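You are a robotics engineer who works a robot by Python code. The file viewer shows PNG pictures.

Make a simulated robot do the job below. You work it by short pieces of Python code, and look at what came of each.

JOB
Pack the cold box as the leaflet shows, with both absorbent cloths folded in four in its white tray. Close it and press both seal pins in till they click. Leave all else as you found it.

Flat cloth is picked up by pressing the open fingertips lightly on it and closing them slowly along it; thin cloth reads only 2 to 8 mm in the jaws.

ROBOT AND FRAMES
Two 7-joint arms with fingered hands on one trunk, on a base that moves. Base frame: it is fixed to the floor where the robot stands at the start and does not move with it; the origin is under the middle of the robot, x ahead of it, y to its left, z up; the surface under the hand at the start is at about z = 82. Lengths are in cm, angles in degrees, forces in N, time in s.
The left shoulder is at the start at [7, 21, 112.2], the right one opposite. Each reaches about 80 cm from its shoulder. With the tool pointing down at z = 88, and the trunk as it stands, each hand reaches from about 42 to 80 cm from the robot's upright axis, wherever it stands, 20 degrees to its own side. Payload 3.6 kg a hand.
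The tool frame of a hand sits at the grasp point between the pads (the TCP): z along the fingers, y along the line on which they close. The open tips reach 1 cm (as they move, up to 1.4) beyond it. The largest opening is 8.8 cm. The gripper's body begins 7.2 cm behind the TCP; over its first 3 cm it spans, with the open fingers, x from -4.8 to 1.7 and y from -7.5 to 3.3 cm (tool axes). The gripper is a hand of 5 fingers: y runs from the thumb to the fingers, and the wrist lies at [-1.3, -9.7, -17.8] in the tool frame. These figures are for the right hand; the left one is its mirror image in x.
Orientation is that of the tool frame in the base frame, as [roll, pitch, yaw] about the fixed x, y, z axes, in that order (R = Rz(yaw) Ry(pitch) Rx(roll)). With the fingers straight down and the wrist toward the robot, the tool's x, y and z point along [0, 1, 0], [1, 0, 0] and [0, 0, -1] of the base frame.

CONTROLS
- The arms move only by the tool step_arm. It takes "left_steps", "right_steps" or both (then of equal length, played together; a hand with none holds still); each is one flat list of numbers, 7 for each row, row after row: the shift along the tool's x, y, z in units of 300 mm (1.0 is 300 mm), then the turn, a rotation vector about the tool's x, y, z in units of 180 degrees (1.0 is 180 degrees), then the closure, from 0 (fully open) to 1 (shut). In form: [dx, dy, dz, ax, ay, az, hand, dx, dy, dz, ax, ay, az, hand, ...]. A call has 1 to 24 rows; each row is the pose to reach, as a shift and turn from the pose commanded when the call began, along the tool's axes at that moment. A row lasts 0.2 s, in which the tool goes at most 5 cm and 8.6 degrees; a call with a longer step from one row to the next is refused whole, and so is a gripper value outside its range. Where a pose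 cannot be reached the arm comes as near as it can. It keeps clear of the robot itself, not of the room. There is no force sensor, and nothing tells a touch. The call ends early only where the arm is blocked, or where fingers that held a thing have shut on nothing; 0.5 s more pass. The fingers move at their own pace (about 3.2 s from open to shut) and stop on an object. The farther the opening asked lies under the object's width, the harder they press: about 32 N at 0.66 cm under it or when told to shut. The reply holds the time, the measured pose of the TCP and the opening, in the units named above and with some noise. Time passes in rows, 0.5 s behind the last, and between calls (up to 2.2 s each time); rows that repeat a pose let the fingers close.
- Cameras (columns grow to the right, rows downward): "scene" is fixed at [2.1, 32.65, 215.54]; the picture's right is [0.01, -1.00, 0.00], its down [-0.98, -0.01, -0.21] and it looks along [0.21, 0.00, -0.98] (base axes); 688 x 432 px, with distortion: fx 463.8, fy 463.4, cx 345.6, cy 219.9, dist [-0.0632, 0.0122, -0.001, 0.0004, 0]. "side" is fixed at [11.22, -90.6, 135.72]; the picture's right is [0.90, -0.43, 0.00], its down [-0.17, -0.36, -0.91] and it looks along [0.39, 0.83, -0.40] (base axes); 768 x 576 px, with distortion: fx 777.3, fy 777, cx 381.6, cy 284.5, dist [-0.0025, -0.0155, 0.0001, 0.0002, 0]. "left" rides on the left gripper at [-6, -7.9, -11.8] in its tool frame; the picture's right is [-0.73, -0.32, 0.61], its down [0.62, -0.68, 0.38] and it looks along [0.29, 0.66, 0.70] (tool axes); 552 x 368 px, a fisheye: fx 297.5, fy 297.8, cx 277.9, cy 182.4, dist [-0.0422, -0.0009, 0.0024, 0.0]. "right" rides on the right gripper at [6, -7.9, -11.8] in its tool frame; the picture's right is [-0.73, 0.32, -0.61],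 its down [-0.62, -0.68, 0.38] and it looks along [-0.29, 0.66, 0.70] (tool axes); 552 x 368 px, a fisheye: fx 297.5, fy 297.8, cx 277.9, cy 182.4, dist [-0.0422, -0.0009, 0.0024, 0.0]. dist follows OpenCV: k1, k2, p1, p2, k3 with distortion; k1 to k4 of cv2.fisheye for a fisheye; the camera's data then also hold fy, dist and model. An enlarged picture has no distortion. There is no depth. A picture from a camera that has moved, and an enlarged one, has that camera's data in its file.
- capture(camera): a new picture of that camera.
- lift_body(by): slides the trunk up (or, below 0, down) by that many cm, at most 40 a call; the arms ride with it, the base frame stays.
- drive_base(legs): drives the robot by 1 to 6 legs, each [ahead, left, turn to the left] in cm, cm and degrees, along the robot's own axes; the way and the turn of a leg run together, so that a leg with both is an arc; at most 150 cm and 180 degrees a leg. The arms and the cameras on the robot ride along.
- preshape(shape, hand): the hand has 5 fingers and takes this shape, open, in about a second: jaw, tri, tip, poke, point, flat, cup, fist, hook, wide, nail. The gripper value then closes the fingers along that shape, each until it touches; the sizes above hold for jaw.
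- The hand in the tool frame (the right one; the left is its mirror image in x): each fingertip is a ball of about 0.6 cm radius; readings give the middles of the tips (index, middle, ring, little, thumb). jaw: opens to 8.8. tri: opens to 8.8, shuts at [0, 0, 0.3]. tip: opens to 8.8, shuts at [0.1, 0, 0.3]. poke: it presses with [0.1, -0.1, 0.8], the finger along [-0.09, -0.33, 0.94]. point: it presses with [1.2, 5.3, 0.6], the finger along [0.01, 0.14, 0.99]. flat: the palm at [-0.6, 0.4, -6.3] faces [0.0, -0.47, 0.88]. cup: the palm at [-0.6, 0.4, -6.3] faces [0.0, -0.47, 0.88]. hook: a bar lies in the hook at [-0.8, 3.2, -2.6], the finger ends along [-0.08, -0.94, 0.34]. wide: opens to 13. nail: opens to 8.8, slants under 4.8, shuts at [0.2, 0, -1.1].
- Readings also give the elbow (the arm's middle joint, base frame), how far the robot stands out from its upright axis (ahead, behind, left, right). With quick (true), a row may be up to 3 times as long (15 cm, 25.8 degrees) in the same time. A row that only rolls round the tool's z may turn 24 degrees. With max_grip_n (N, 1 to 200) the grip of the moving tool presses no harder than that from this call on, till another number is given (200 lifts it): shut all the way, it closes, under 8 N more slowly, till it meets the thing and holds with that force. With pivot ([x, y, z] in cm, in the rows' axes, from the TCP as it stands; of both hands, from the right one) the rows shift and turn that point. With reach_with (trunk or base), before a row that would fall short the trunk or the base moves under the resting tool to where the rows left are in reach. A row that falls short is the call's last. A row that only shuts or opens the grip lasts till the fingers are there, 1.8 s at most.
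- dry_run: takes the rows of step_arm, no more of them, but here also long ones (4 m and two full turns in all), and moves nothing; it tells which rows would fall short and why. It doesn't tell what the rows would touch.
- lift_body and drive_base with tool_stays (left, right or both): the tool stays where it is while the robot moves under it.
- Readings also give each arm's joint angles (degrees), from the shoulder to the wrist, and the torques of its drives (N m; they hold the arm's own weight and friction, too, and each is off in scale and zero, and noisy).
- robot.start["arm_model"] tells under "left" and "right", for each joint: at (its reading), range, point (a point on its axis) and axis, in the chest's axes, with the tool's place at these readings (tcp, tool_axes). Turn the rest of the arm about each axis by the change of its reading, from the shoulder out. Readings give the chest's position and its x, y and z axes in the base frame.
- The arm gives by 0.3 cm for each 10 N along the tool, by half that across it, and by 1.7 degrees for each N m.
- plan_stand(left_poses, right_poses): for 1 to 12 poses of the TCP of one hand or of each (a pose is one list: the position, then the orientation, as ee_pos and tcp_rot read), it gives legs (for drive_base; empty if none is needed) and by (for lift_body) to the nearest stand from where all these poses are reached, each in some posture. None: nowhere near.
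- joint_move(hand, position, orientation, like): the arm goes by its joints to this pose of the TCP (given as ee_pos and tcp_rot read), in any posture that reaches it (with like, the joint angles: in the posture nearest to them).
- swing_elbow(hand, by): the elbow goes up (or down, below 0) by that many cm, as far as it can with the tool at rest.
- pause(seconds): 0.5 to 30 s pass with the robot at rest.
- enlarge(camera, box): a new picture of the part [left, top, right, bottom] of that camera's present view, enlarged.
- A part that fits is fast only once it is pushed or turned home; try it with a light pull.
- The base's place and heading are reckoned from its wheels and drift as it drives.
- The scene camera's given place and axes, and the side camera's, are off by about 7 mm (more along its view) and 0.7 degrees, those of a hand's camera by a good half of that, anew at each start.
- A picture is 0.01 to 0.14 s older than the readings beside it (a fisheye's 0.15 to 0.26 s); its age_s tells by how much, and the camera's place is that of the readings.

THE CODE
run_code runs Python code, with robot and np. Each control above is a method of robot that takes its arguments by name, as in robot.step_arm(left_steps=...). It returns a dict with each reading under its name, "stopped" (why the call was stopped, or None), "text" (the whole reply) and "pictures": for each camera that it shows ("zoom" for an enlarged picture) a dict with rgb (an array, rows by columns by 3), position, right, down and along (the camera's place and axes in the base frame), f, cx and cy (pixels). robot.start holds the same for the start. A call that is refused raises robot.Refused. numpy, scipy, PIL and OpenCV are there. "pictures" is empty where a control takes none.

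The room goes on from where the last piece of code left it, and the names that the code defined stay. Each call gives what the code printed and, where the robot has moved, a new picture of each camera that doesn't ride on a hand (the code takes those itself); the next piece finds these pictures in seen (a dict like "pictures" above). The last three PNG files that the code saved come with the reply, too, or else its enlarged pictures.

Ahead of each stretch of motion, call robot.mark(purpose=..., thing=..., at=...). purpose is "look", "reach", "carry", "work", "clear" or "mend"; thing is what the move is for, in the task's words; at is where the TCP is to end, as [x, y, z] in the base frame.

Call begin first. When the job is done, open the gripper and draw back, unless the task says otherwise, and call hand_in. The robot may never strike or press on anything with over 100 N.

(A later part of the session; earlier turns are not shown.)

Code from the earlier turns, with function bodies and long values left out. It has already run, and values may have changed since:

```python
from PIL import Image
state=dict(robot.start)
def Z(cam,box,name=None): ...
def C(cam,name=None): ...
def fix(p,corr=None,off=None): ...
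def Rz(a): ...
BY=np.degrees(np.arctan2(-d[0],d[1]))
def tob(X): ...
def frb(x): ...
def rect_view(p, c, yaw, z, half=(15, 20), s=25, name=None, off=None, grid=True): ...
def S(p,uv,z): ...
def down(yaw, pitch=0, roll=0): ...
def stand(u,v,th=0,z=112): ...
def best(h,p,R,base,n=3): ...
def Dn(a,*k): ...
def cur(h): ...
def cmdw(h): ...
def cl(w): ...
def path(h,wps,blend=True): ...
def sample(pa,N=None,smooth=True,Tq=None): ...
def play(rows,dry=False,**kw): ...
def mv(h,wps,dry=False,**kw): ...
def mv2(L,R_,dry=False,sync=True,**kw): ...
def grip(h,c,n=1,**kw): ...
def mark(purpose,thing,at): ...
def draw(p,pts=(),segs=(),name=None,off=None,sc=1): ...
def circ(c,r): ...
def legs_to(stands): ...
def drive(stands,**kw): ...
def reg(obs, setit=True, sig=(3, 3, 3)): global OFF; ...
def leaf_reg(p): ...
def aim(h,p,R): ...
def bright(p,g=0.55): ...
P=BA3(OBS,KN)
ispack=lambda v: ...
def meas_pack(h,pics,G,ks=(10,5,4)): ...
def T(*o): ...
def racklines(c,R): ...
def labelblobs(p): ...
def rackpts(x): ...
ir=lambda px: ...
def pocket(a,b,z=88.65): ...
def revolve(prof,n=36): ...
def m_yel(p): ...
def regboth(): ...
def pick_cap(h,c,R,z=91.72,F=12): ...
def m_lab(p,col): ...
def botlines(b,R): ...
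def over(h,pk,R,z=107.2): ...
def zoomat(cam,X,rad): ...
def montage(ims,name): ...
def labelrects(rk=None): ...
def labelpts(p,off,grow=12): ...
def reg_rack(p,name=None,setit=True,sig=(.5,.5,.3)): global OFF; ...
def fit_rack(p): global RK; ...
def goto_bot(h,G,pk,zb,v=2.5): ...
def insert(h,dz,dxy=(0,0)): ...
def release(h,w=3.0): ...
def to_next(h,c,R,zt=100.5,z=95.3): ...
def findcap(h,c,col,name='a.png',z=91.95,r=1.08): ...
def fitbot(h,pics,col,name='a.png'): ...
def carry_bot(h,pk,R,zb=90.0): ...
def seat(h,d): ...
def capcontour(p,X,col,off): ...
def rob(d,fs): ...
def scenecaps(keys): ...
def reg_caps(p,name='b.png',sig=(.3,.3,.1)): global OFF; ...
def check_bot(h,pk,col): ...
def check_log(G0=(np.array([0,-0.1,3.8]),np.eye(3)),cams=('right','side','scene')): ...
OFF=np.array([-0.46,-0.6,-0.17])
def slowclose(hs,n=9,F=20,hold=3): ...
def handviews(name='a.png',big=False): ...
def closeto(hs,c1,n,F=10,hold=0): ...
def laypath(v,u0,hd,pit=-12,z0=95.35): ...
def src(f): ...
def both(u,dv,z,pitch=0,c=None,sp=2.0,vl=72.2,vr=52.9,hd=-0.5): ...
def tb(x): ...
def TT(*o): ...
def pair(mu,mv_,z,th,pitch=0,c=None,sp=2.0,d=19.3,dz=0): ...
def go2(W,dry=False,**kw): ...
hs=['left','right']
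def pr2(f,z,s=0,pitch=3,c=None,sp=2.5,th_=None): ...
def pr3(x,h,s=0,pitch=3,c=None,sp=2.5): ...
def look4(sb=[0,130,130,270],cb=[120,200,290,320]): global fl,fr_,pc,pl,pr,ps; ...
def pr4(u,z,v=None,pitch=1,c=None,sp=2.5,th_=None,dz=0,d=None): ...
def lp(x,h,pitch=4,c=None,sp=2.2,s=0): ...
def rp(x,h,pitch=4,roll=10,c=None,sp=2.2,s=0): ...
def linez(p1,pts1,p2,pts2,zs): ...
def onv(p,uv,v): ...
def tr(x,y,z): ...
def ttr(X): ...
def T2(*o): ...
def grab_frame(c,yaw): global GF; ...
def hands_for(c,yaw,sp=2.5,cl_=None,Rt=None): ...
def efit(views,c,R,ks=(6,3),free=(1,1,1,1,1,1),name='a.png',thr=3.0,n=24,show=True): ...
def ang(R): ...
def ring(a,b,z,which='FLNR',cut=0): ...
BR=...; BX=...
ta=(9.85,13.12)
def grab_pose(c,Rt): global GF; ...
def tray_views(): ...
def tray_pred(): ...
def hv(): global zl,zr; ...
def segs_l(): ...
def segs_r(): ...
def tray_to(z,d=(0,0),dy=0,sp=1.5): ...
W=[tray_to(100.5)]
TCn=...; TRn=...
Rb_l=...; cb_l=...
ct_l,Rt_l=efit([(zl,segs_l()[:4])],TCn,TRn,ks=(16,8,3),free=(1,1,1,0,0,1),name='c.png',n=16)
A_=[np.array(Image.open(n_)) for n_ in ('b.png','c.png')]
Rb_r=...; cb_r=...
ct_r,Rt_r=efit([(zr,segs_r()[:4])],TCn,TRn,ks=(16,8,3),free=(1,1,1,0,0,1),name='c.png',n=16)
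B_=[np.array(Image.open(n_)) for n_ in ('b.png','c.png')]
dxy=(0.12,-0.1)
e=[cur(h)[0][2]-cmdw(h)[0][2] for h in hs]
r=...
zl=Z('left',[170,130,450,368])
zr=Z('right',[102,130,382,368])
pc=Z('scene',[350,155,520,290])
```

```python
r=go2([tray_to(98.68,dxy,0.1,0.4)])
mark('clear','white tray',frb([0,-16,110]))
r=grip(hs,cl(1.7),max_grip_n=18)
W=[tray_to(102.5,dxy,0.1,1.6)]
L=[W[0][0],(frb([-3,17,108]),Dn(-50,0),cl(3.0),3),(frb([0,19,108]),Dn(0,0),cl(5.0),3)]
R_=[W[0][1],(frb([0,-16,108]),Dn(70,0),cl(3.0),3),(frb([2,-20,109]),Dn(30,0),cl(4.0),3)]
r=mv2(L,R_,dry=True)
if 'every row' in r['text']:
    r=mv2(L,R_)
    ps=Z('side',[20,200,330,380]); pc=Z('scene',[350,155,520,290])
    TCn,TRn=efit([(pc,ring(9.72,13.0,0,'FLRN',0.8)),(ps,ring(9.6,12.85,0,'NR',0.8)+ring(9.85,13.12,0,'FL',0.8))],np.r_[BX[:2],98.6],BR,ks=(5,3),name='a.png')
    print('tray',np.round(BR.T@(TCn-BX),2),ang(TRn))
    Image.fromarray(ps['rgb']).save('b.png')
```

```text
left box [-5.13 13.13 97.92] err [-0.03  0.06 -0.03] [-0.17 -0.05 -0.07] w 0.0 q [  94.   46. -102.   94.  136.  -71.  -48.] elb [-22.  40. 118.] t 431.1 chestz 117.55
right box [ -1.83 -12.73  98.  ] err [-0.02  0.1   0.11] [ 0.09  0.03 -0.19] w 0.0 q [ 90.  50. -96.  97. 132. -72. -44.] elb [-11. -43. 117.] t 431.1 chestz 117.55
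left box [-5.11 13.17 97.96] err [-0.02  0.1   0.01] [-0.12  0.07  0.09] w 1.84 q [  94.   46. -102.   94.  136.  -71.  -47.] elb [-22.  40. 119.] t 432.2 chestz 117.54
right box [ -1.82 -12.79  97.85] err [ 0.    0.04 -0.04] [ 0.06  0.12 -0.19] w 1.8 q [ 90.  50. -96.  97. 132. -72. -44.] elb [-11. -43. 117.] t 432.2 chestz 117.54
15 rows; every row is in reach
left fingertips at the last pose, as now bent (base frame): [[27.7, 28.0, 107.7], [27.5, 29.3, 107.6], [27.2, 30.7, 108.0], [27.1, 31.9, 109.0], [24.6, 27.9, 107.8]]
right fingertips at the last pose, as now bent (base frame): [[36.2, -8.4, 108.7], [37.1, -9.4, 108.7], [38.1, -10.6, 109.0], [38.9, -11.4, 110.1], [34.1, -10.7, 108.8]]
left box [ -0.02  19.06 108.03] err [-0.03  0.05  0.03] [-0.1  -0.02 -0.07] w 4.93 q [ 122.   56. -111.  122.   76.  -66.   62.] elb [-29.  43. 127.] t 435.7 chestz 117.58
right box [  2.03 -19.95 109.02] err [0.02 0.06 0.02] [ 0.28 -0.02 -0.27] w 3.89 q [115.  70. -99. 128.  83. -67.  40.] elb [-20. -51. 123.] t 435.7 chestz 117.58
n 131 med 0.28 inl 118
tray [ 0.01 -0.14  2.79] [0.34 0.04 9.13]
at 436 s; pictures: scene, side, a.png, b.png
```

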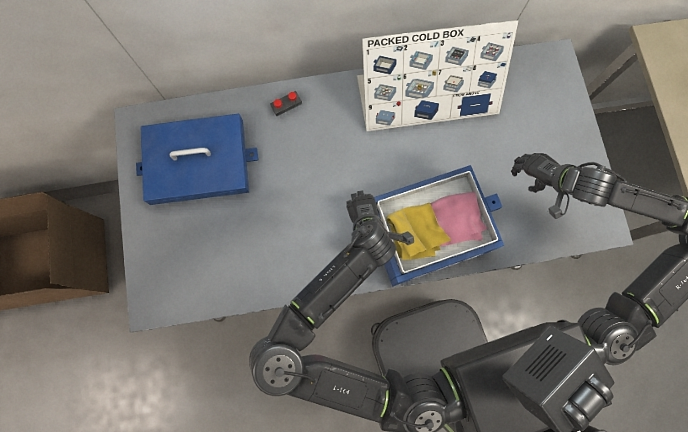

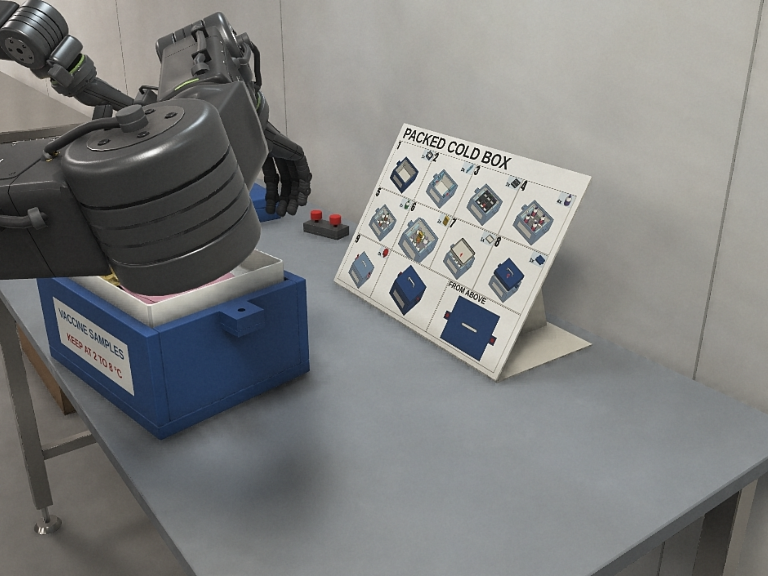

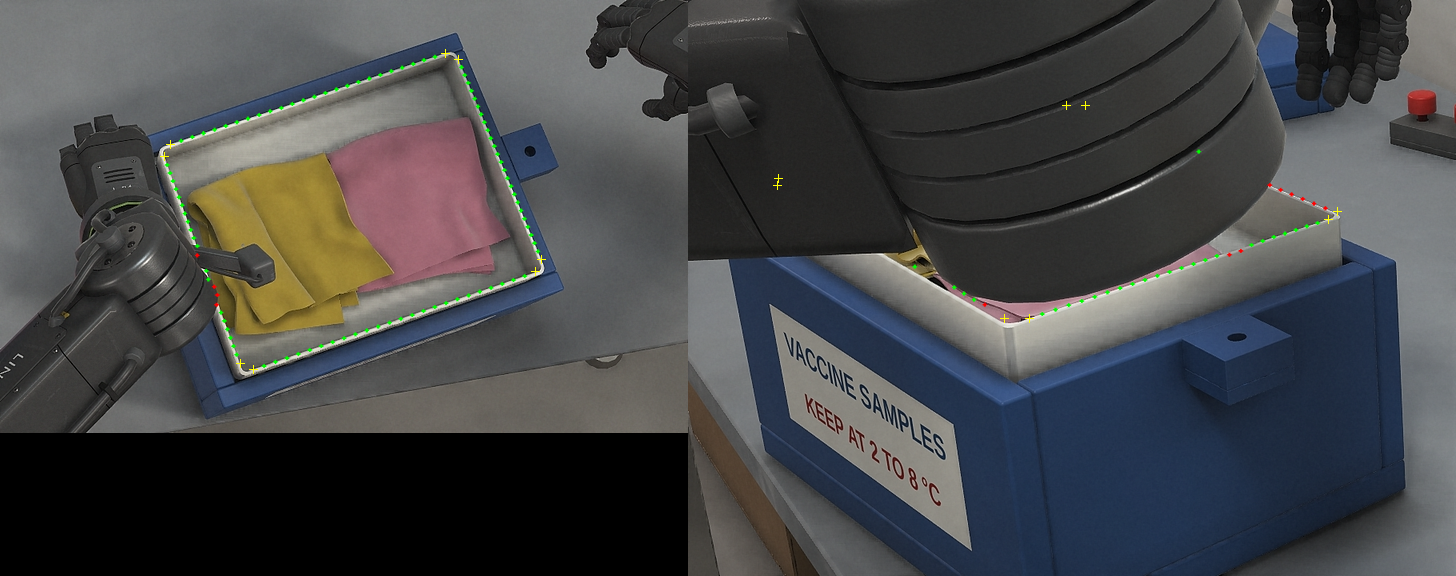

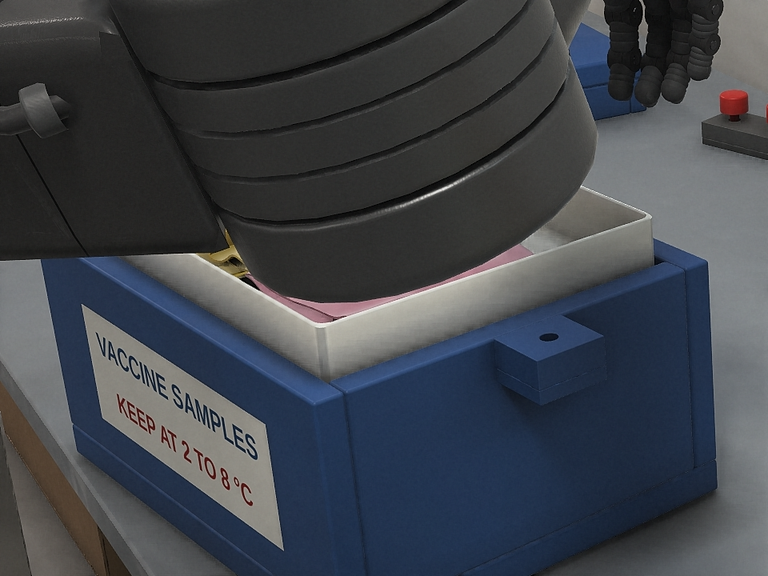

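```python
p0=C('scene'); p1=C('side')
montage([p0['rgb'],p1['rgb']],'a.png')
plid=Z('scene',[130,85,310,215],'b.png')
pbox=Z('scene',[350,155,520,290],'c.png')
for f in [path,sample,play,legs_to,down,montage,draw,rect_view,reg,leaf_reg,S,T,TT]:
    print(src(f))
print(P.keys())
print(state.keys())
```

```text
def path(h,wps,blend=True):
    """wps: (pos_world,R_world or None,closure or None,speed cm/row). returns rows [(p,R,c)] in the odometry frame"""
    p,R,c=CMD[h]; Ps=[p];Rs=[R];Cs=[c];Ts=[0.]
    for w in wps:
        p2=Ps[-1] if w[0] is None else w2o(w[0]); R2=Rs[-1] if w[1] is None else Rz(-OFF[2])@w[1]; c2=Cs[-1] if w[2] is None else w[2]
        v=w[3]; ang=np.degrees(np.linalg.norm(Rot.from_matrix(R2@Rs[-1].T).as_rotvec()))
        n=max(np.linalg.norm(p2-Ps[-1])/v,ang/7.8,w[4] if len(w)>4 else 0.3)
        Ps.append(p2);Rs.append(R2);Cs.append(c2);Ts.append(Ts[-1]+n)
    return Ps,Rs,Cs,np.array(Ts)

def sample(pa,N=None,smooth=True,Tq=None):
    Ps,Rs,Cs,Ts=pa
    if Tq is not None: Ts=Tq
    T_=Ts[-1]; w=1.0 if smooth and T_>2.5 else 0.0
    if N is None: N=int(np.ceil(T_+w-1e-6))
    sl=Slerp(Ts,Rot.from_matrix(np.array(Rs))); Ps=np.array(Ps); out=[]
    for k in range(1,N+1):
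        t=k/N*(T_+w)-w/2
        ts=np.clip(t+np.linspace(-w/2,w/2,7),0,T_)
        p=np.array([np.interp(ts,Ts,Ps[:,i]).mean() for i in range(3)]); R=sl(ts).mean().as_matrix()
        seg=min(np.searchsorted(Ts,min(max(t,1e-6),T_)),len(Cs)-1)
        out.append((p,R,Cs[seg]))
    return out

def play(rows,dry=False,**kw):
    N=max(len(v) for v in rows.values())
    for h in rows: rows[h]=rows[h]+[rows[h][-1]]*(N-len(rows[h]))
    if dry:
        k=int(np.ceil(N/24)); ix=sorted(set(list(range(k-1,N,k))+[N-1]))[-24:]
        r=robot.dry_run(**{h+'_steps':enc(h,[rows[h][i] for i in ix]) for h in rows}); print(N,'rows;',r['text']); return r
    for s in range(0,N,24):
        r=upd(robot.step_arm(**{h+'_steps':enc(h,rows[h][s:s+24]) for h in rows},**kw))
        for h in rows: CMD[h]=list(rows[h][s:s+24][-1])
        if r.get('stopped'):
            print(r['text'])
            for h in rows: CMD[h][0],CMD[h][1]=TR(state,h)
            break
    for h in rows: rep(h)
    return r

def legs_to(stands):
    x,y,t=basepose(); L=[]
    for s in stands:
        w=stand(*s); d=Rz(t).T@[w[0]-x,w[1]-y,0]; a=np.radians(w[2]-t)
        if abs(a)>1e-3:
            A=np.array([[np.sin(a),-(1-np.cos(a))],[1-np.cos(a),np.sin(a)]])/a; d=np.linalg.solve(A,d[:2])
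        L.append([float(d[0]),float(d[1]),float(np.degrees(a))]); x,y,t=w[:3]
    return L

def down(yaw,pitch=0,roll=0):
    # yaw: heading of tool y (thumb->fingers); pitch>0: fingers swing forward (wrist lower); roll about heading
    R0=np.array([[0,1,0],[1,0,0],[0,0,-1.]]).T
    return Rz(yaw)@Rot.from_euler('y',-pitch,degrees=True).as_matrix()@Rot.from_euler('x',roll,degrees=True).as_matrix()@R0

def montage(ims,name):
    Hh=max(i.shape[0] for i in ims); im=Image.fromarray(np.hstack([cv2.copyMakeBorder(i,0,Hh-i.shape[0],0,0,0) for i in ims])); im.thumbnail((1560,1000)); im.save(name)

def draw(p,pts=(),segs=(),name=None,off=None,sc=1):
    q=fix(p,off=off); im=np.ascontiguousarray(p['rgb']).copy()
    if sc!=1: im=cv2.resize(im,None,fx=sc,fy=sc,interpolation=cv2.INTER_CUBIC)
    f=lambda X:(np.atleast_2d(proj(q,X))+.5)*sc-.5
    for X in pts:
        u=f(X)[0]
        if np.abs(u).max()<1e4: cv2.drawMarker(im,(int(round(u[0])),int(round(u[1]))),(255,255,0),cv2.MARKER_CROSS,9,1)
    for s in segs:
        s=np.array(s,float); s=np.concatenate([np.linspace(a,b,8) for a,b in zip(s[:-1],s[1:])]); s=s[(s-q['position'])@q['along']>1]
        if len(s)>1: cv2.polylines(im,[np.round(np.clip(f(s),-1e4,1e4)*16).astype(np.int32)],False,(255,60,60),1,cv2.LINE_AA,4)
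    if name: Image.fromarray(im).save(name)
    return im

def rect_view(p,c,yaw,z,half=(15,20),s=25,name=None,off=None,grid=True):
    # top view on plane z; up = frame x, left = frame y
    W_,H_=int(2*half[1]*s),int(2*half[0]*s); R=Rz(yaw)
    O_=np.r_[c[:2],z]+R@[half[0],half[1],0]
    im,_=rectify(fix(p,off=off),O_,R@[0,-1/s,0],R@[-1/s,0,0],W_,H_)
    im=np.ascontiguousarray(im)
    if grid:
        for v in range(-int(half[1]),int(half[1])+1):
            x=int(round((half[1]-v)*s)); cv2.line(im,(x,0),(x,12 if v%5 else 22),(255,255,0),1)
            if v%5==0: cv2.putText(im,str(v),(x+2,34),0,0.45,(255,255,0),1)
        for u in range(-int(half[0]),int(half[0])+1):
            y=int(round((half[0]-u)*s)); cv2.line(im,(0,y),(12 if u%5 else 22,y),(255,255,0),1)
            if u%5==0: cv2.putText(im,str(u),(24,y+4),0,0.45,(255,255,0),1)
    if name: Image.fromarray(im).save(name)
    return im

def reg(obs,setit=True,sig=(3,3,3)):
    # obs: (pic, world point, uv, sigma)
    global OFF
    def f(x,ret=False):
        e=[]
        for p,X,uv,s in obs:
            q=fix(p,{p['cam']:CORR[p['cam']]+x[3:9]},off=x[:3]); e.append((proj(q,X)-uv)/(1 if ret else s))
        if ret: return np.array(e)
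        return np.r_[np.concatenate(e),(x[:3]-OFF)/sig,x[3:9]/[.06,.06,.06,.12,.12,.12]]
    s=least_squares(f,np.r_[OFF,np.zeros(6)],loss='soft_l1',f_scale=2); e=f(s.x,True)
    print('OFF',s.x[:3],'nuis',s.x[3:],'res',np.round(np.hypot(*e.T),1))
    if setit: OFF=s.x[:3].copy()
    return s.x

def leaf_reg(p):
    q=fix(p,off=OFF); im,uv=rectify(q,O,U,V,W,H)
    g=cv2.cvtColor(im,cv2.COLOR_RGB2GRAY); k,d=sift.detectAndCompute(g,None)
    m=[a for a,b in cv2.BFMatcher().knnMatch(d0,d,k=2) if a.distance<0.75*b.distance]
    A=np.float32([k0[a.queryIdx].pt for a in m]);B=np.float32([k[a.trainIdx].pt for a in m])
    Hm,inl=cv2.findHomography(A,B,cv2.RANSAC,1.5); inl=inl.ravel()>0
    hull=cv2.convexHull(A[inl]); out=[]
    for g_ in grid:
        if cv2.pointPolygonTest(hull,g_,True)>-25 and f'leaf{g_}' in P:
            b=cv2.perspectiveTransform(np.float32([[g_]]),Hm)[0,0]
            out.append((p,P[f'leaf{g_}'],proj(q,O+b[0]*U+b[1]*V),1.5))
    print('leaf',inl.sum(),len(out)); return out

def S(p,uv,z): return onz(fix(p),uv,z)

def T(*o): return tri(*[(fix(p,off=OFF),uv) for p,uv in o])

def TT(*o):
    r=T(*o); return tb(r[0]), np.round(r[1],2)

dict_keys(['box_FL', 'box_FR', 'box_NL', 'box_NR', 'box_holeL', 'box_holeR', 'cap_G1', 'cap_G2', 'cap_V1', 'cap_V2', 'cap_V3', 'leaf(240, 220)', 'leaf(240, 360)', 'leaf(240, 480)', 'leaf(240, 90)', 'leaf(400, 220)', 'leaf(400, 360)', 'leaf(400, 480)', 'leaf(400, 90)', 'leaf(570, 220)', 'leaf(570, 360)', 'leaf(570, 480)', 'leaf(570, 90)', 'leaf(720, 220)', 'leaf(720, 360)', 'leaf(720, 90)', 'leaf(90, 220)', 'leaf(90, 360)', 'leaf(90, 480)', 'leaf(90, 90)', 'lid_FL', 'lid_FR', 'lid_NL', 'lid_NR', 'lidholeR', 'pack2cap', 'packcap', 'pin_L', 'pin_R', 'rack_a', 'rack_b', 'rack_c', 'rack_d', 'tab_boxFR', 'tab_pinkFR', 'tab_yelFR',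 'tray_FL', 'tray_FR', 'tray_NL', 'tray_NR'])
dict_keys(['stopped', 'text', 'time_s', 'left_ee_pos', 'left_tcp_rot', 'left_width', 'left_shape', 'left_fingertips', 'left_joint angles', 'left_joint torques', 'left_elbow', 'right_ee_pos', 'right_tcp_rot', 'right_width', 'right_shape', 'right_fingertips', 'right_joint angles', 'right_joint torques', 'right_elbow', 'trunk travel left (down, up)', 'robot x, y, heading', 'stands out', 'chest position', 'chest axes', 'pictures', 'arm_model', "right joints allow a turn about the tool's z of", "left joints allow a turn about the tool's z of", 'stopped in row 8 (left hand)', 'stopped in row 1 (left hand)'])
at 436 s; pictures: a.png, b.png, c.png
```

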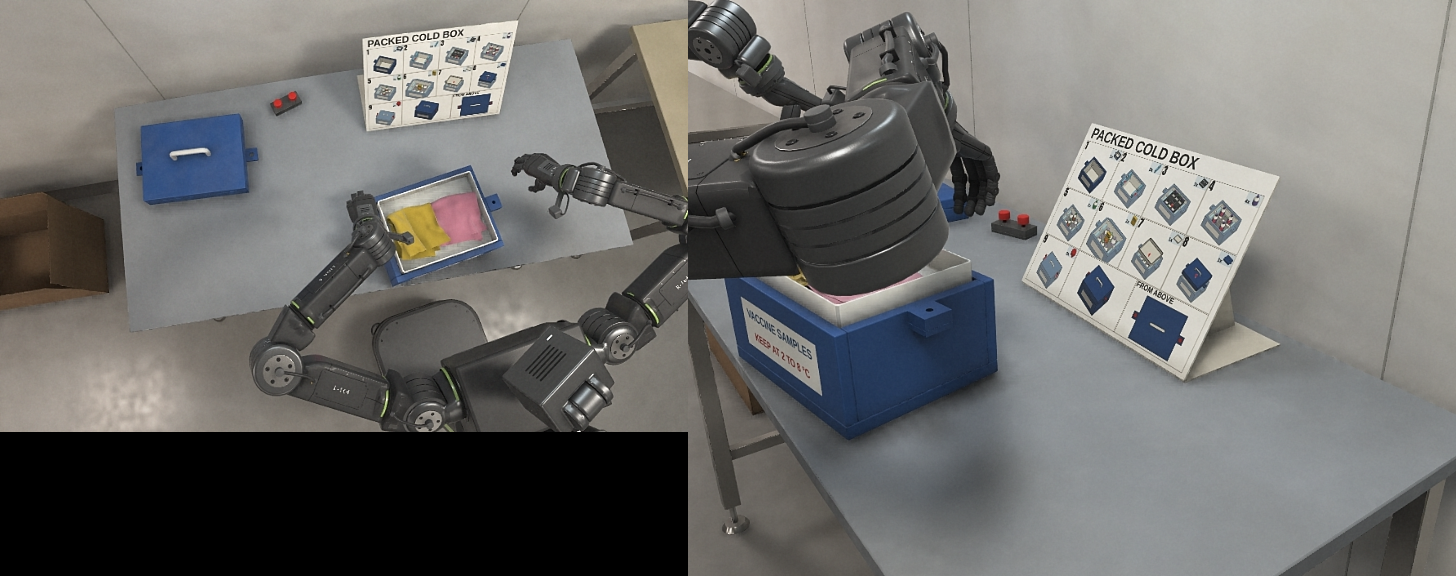

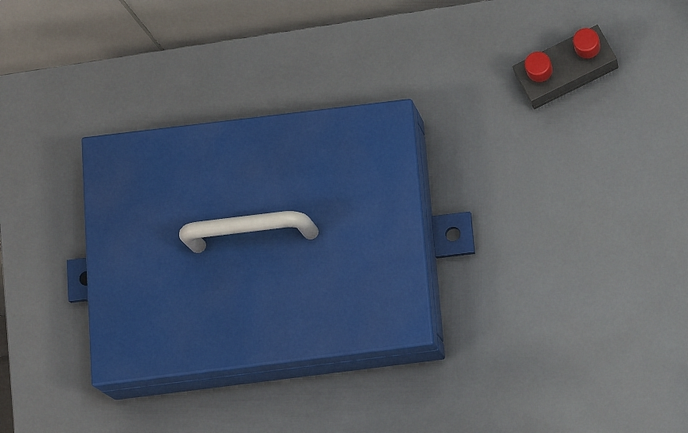

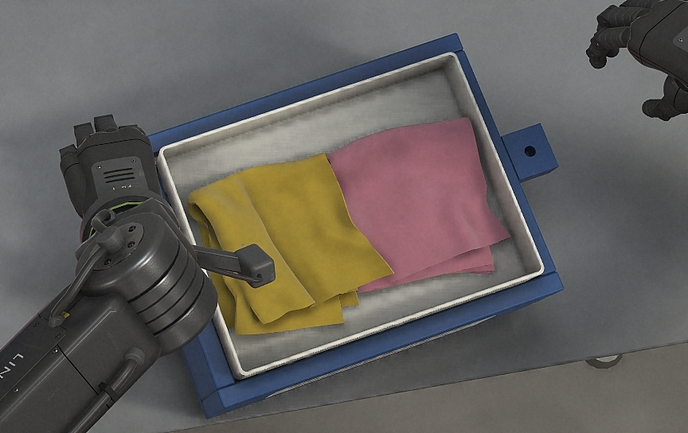

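```python
pa=Z('side',[330,220,520,365],'a.png')
pb=Z('side',[450,230,550,305],'b.png')
pc_=Z('side',[290,195,360,250],'c.png')
```

```text
at 436 s; pictures: a.png, b.png, c.png
```

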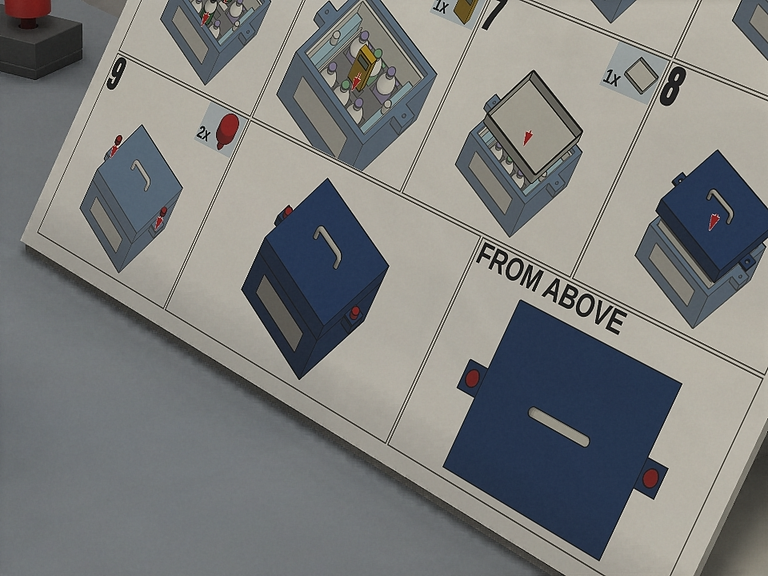

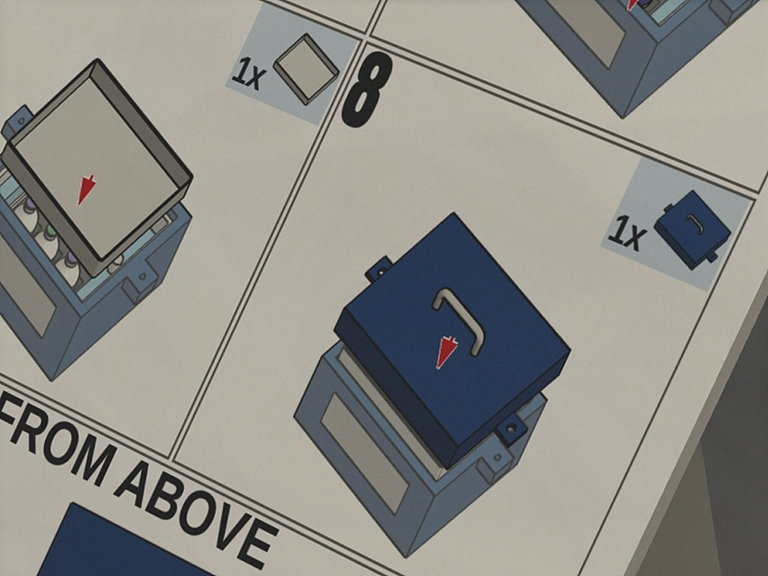

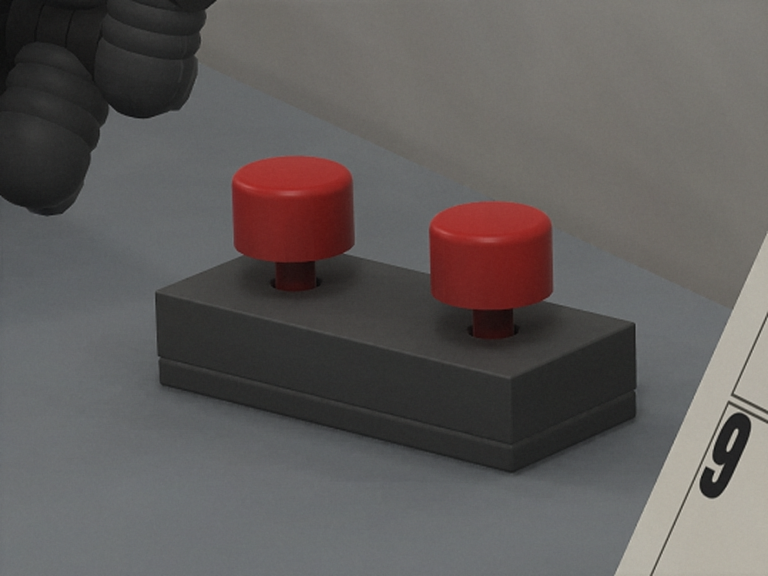

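```python
LX0=frb([30.47,64.3,82.0]); LR0=Rz(BY-2.2)
segs=ring(11.68,14.95,5.0,'FL',0.6)+ring(11.68,14.95,0.0,'NR',0.6)[:1]+[([-11.68,-14.95,0],[-2.5,-14.95,0]),([2.5,-14.95,0],[11.68,-14.95,0])]
plid=Z('scene',[130,100,270,210])
LX,LR=efit([(plid,segs)],LX0,LR0,ks=(8,4),free=(1,1,0,0,0,1),name='a.png')
print(tb(LX),ang(LR))
print('scene cam',tb(fix(plid)['position']),'side cam',tb(fix(pa)['position']))
for st in [(-28,40,-2,115),(-26,44,-2,112),(-28,40,-2,117.6),(-24,44,0,117.6),(-24,44,0,112)]:
    print(st,[round(best('left',frb([30.47,64.3,z]),Dn(-2),stand(*st),1)[0],1) for z in (90.6,100,111)])
for st in [(-46,-12,9.4,117.6),(-50,-14,9.4,117.6),(-52,-18,9.4,117.6),(-50,-8,9.4,117.6),(-54,-12,9.4,117.6)]:
    print(st,[round(best('left',frb([-2.5,0.1,z]),Dn(9.4),stand(*st),1)[0],1) for z in (104.6,108,112)])
print(state['stands out'],state['trunk travel left (down, up)'])
```

```text
n 118 med 0.46 inl 118
[30.5 64.4 82. ] [ 0.    0.   -2.29]
scene cam [-22.7  28.5 215.9] side cam [-36.2 -95.  136.1]
(-28, 40, -2, 115) [np.float64(25.6), np.float64(19.8), np.float64(14.6)]
(-26, 44, -2, 112) [np.float64(20.6), np.float64(17.2), np.float64(11.5)]
(-28, 40, -2, 117.6) [np.float64(27.5), np.float64(21.2), np.float64(15.9)]
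(-24, 44, 0, 117.6) [np.float64(22.4), np.float64(18.7), np.float64(15.4)]
(-24, 44, 0, 112) [np.float64(20.0), np.float64(17.1), np.float64(11.8)]
(-46, -12, 9.4, 117.6) [np.float64(16.6), np.float64(16.6), np.float64(15.7)]
(-50, -14, 9.4, 117.6) [np.float64(16.9), np.float64(16.8), np.float64(16.1)]
(-52, -18, 9.4, 117.6) [np.float64(16.9), np.float64(16.6), np.float64(15.8)]
(-50, -8, 9.4, 117.6) [np.float64(18.0), np.float64(17.9), np.float64(17.1)]
(-54, -12, 9.4, 117.6) [np.float64(18.1), np.float64(17.9), np.float64(17.2)]
[55.0, 27.0, 52.0, 56.0] [-71.1, 22.9]
at 436 s; pictures: a.png
```

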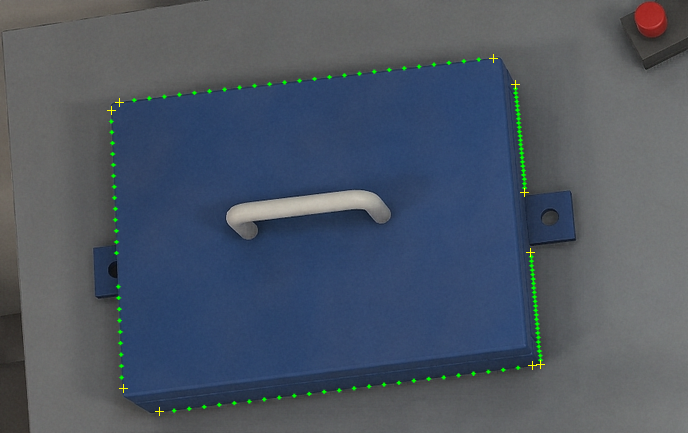

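```python
mark('reach','lid',frb([22,55.5,108]))
drive([(-28,40,-2)])
pl=C('left'); pr=C('right')
montage([np.array(Image.fromarray(bright(pl)['rgb']).resize((772,515))),np.array(Image.fromarray(bright(pr)['rgb']).resize((772,515)))],'a.png')
ps=Z('side',[90,150,370,290],'b.png')
pc=C('scene','c.png')
```

```text
legs [[ 21.06  44.51 -10.83]]
base [-27.72  38.76] -2.4732584416578707 [56.0, 27.0, 52.0, 56.0]
left box [ 22.62  53.96 107.95] err [0. 0. 0.] [0. 0. 0.] w 4.93 q [ 122.   56. -111.  122.   76.  -66.   62.] elb [ -1.  83. 127.] t 439.0 chestz 117.58
right box [ 17.12  15.29 109.  ] err [0. 0. 0.] [0. 0. 0.] w 3.89 q [115.  70. -99. 128.  83. -67.  40.] elb [-10. -11. 123.] t 439.0 chestz 117.58
at 439 s; pictures: scene, side, a.png, b.png, c.png
```

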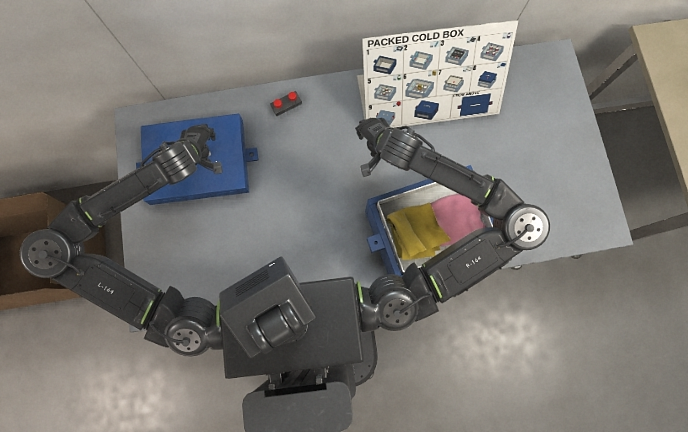

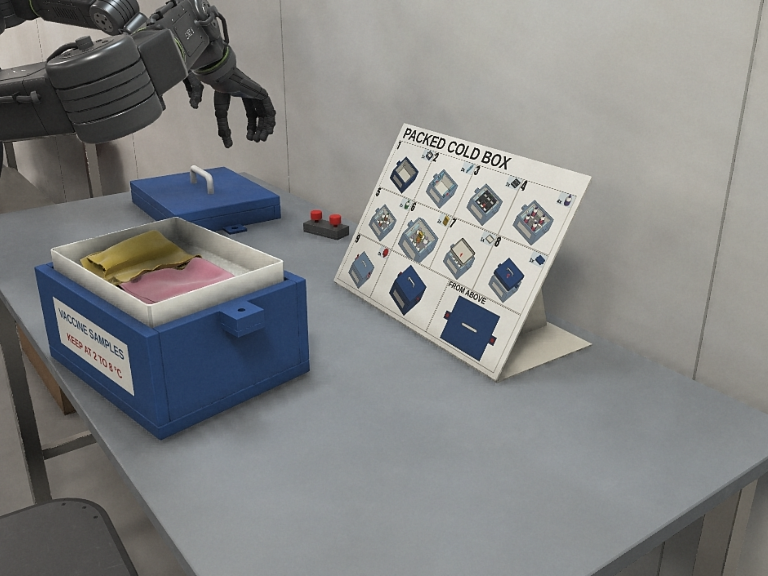

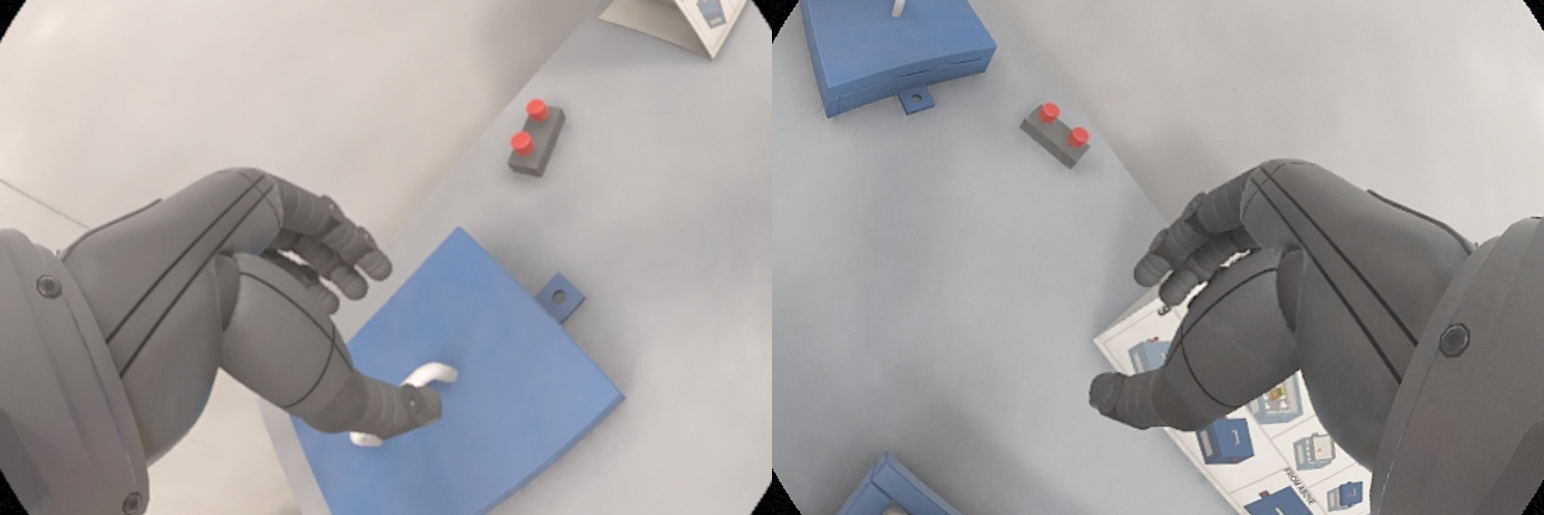

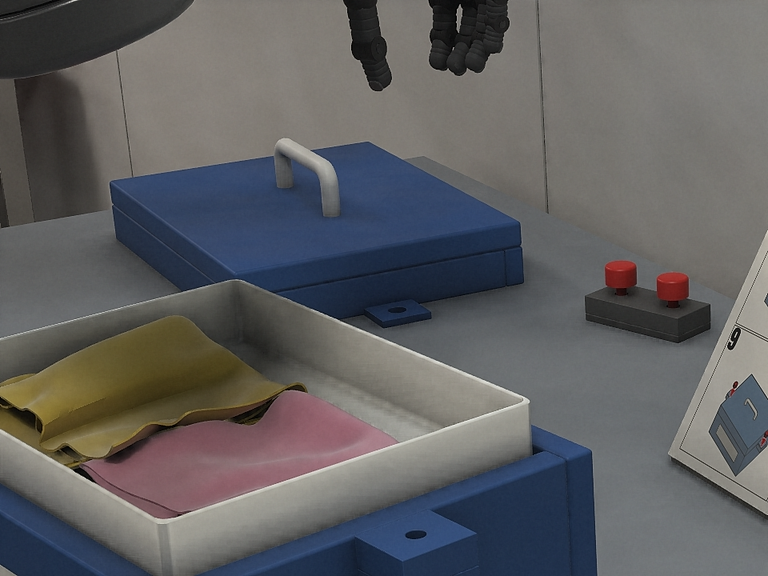

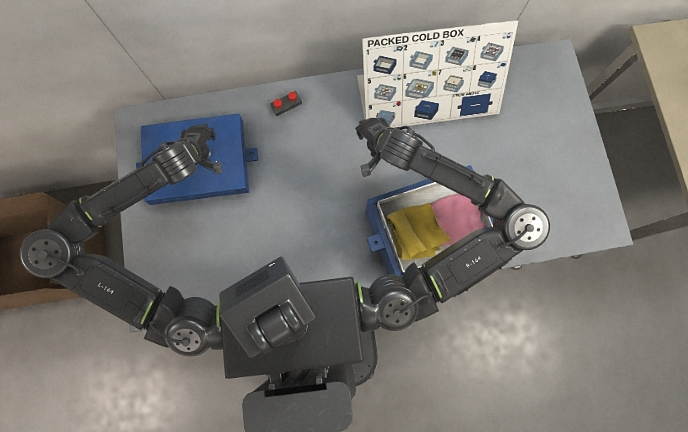

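```python
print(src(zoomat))
zl=zoomat('left',LX+[0,0,5],20); zr=zoomat('right',LX+LR@[0,-12,3],14)
zlp=zoomat('left',(P['pin_L']+P['pin_R'])/2,5); zrp=zoomat('right',(P['pin_L']+P['pin_R'])/2,5)
def boxl(c,R,a,b,z0,z1):
    out=[]
    for z in (z0,z1): out.append([c+R@[sa*a,sb*b,z] for sa,sb in[(1,1),(1,-1),(-1,-1),(-1,1),(1,1)]])
    return out
def lidl(c,R):
    out=boxl(c,R,11.68,14.95,0,5)
    for s in(1,-1):
        out.append([c+R@[0.65*np.cos(t),s*16.8+0.65*np.sin(t),0.75] for t in np.linspace(0,2*np.pi,13)])
    out.append([c+R@[0,4.5,5],c+R@[0,4.5,8.6],c+R@[0,-4.5,8.6],c+R@[0,-4.5,5]])
    return out
a1=draw(bright(zl),[],lidl(LX,LR),off=OFF); a2=draw(bright(zr),[],lidl(LX,LR),off=OFF)
montage([a1,a2],'a.png')
b1=draw(bright(zlp),[P['pin_L'],P['pin_R']],[circ(P['pin_L'],1.2),circ(P['pin_R'],1.2)],off=OFF); b2=draw(bright(zrp),[P['pin_L'],P['pin_R']],[circ(P['pin_L'],1.2),circ(P['pin_R'],1.2)],off=OFF)
montage([b1,b2],'b.png')
psl=Z('side',[125,140,290,250]); psb=Z('side',[20,200,330,445])
montage([draw(bright(psl),[],lidl(LX,LR)),draw(bright(psb),[],boxl(BX,BR,11.68,14.95,-14.1,0))],'c.png')
```

```text
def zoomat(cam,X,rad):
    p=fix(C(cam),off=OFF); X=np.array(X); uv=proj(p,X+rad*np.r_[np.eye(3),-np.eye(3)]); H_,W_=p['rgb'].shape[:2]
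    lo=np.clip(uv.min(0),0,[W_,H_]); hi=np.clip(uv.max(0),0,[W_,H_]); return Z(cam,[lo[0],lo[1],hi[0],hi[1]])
at 439 s; pictures: a.png, b.png, c.png
```

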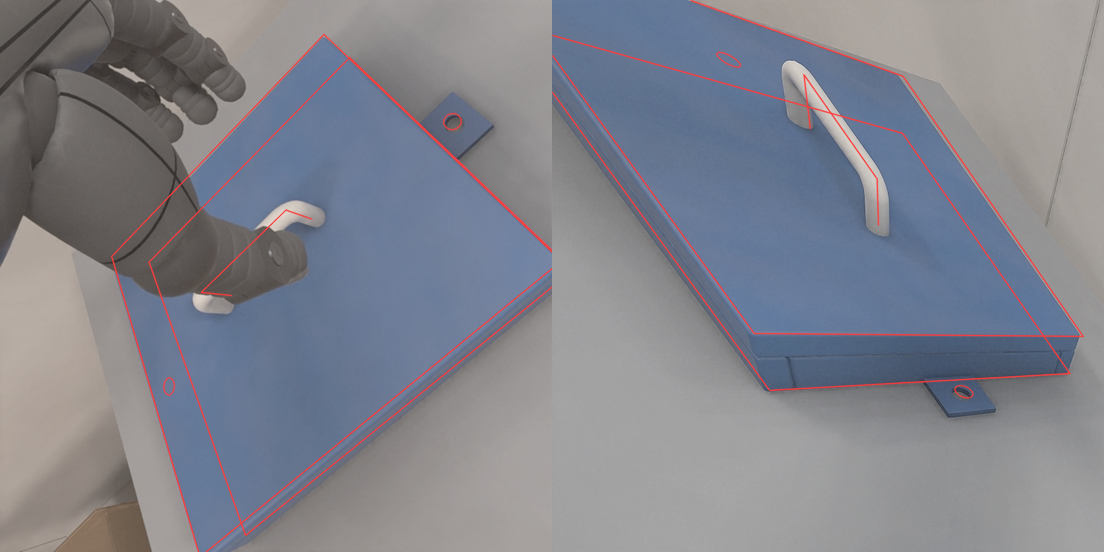

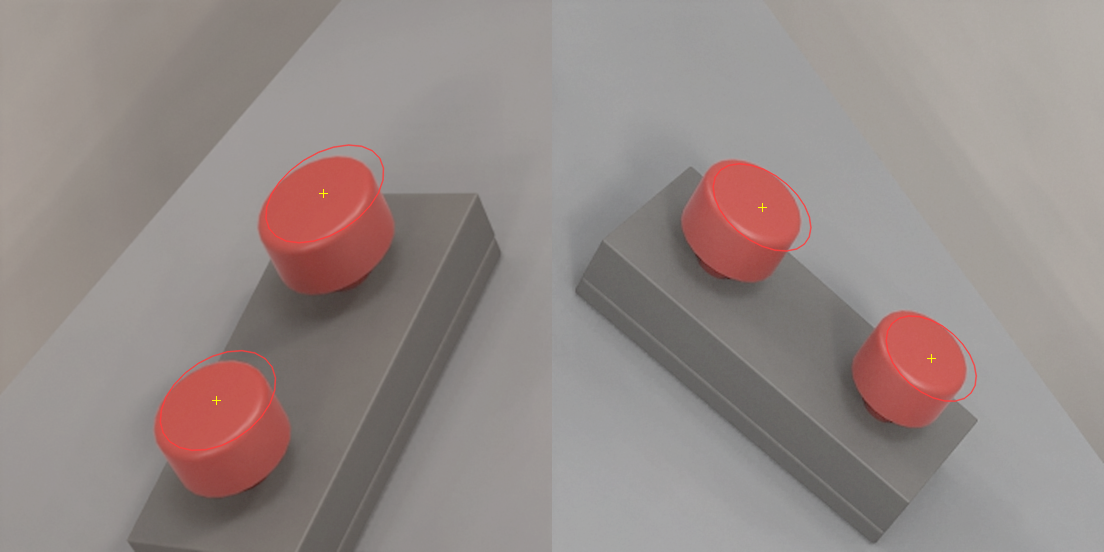

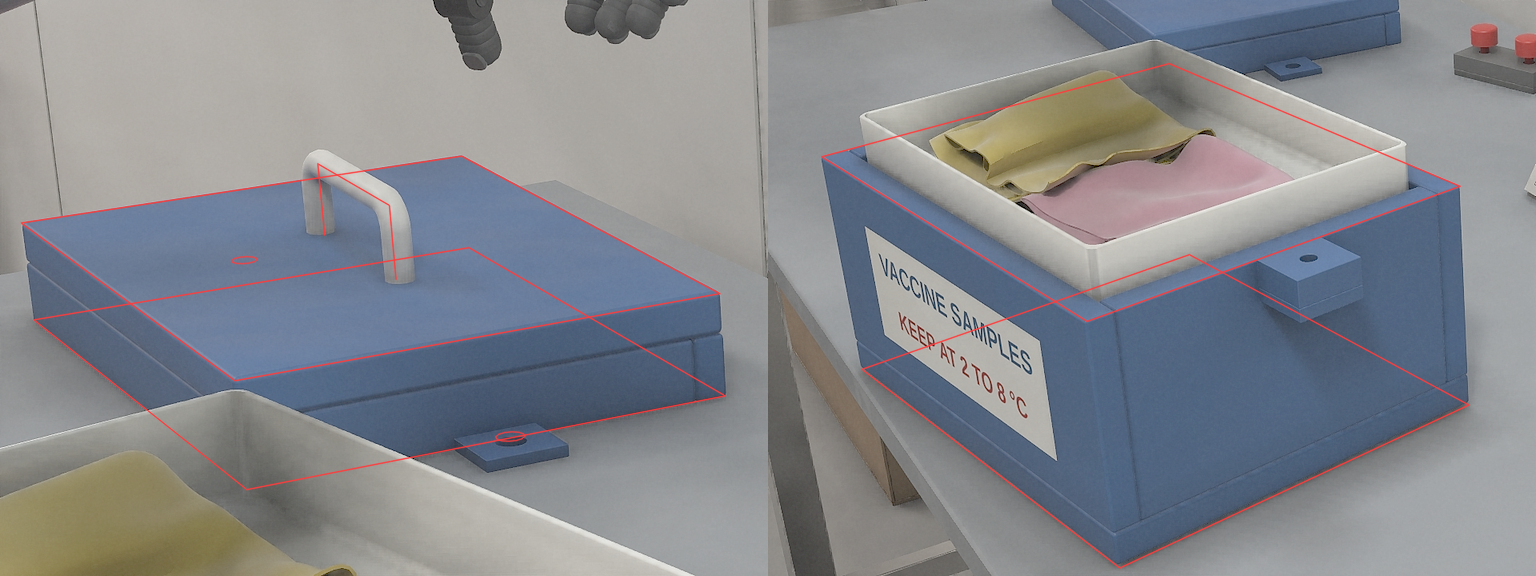

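```python
sg=[([11.68,-14.3,5],[11.68,-5,5]),([-11,-14.95,5],[-3,-14.95,5]),([3,-14.95,5],[11,-14.95,5]),([-11,14.95,5],[6,14.95,5]),([-11.68,-11,0],[-11.68,13,0])]
c1,R1=efit([(zl,sg)],LX,LR,ks=(6,3),free=(1,1,0,0,0,1),name='a.png')
print(tb(c1),ang(R1))
sg2=[([11.68,-14.3,5],[11.68,14,5]),([-11,-14.95,0],[-3,-14.95,0]),([3,-14.95,0],[11,-14.95,0]),([-3,14.95,5],[11,14.95,5]),([-11.68,-14,0],[-11.68,6,0])]
c2,R2=efit([(zr,sg2)],LX,LR,ks=(6,3),free=(1,1,0,0,0,1),name='b.png')
print(tb(c2),ang(R2))
hg=c1+R1@[0,-0.3,8.55]; Rg=Dn(ang(R1)[2])
mark('reach','lid',hg)
mv('left',[(hg+Rz(BY)@[-1.5,-2,8],Rg,None,3.6),(hg+[0,0,3.2],Rg,None,2.2)])
zl2=zoomat('left',c1+[0,0,8],7); psl=Z('side',[150,140,260,220])
montage([draw(bright(zl2),[],lidl(c1,R1),off=OFF),draw(bright(psl),[cur('left')[0]],lidl(LX,LR))],'c.png')
```

```text
n 113 med 0.44 inl 112
[30.1 64.4 82. ] [ 0.    0.   -1.91]
n 117 med 0.14 inl 117
[30.1 64.3 82. ] [ 0.    0.   -1.92]
left box [30.09 64.04 93.76] err [-0.02 -0.04  0.01] [-0.08 -0.11 -0.06] w 4.93 q [ 105.   59. -120.  105.   59.  -48.   62.] elb [ -1.  84. 121.] t 441.1 chestz 117.53
at 441 s; pictures: scene, side, a.png, b.png, c.png
```

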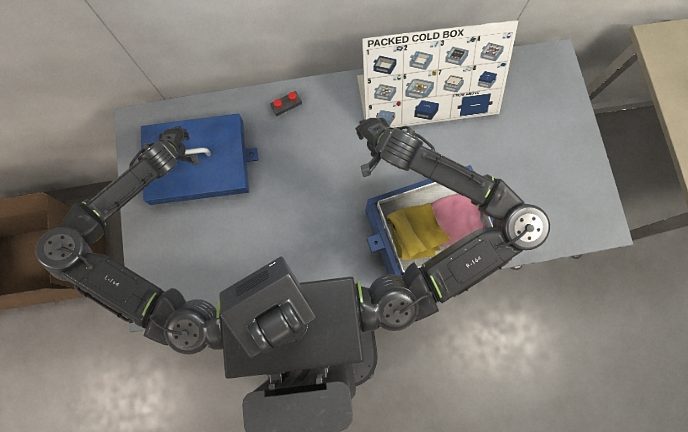

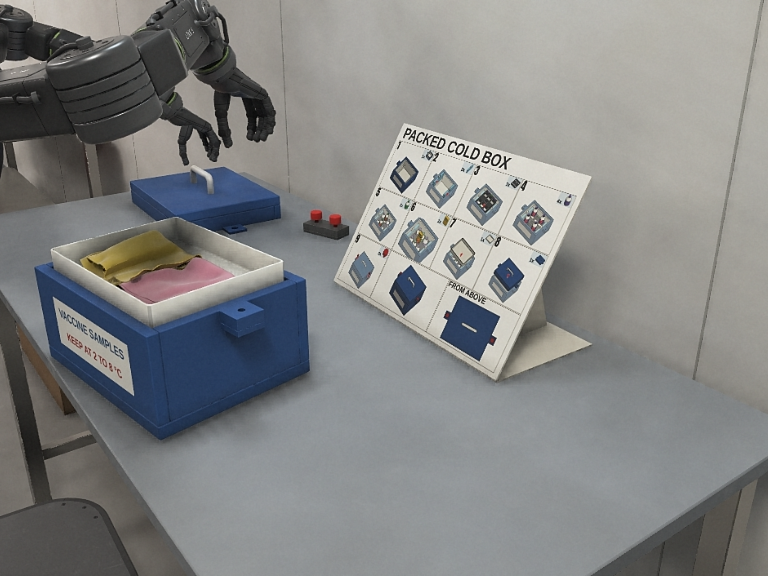

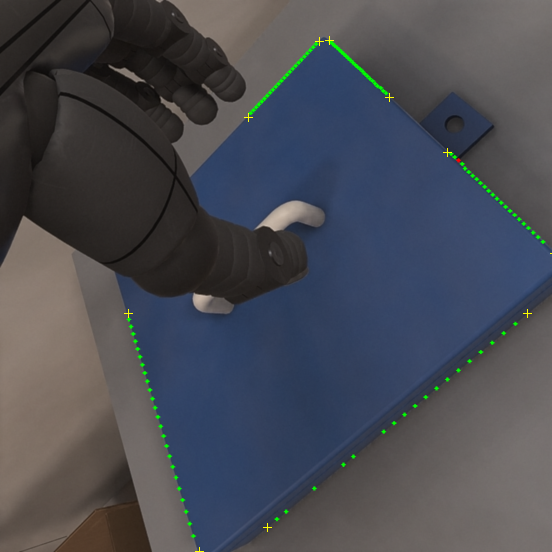

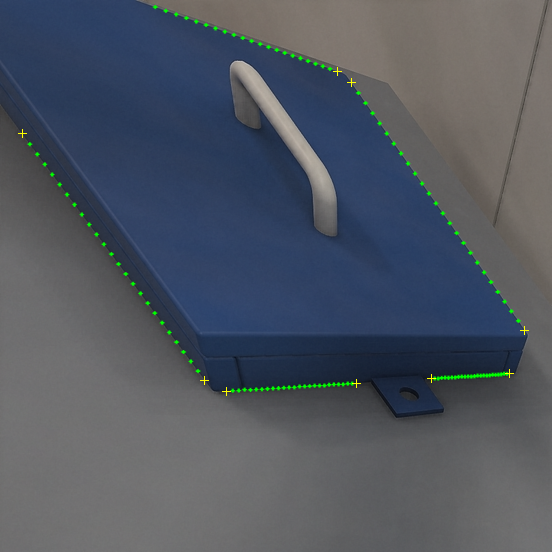

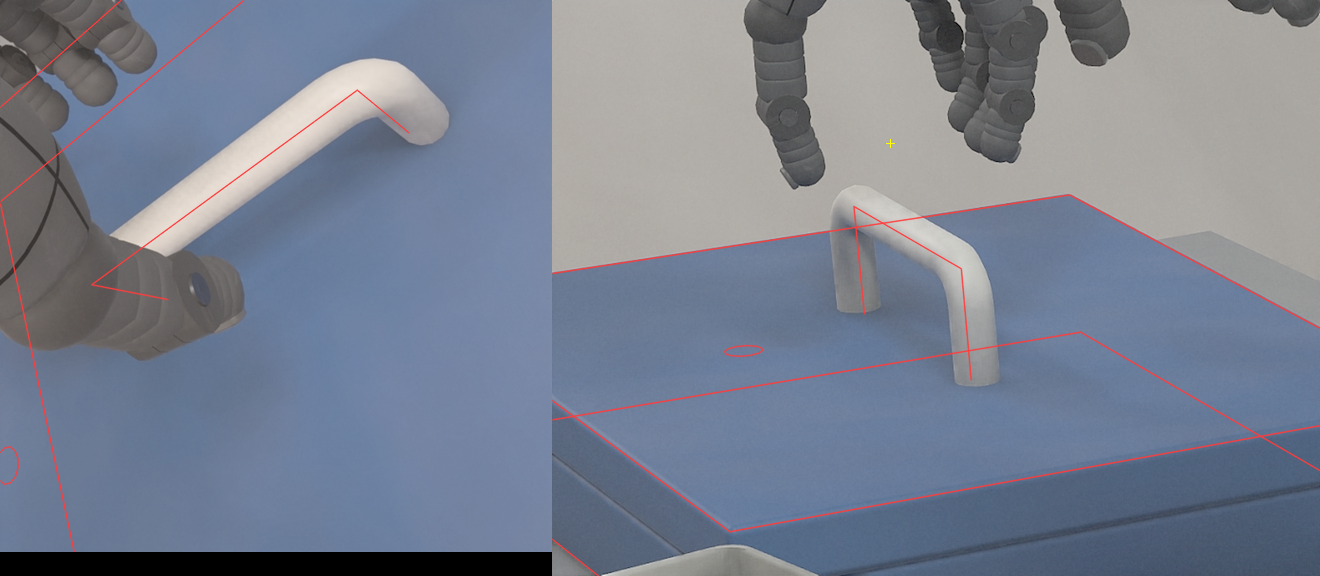

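```python
pt,Rt=aim('left',np.r_[hg[:2],90.45],Rg)
mv('left',[(pt+[0,0,1.4],Rt,None,1.8),(pt,Rt,None,1.3)])
grip('left',1.0,max_grip_n=24); print(np.array(state['left_fingertips']).tolist())
zl2=zoomat('left',c1+[0,0,8],7); psl=Z('side',[150,140,260,220])
montage([draw(bright(zl2),[],lidl(c1,R1),off=OFF),draw(bright(psl),[],lidl(LX,LR))],'c.png')
```

```text
left box [30.13 64.1  90.46] err [-0.02 -0.01  0.02] [-0.17 -0.23 -0.13] w 4.93 q [ 100.   58. -120.  104.   54.  -46.   65.] elb [ -0.  84. 119.] t 442.2 chestz 117.53
left box [30.17 64.03 90.47] err [ 0.03 -0.07  0.03] [-0.05 -0.31 -0.13] w 0.14 q [ 100.   58. -120.  104.   54.  -46.   66.] elb [ -0.  84. 119.] t 445.7 chestz 117.53
[[-0.52, 0.58, 0.37], [0.6, 0.43, 0.3], [2.34, 0.54, -0.01], [3.64, 0.13, -0.98], [-0.19, -1.06, 0.18]]
at 446 s; pictures: scene, side, c.png
```

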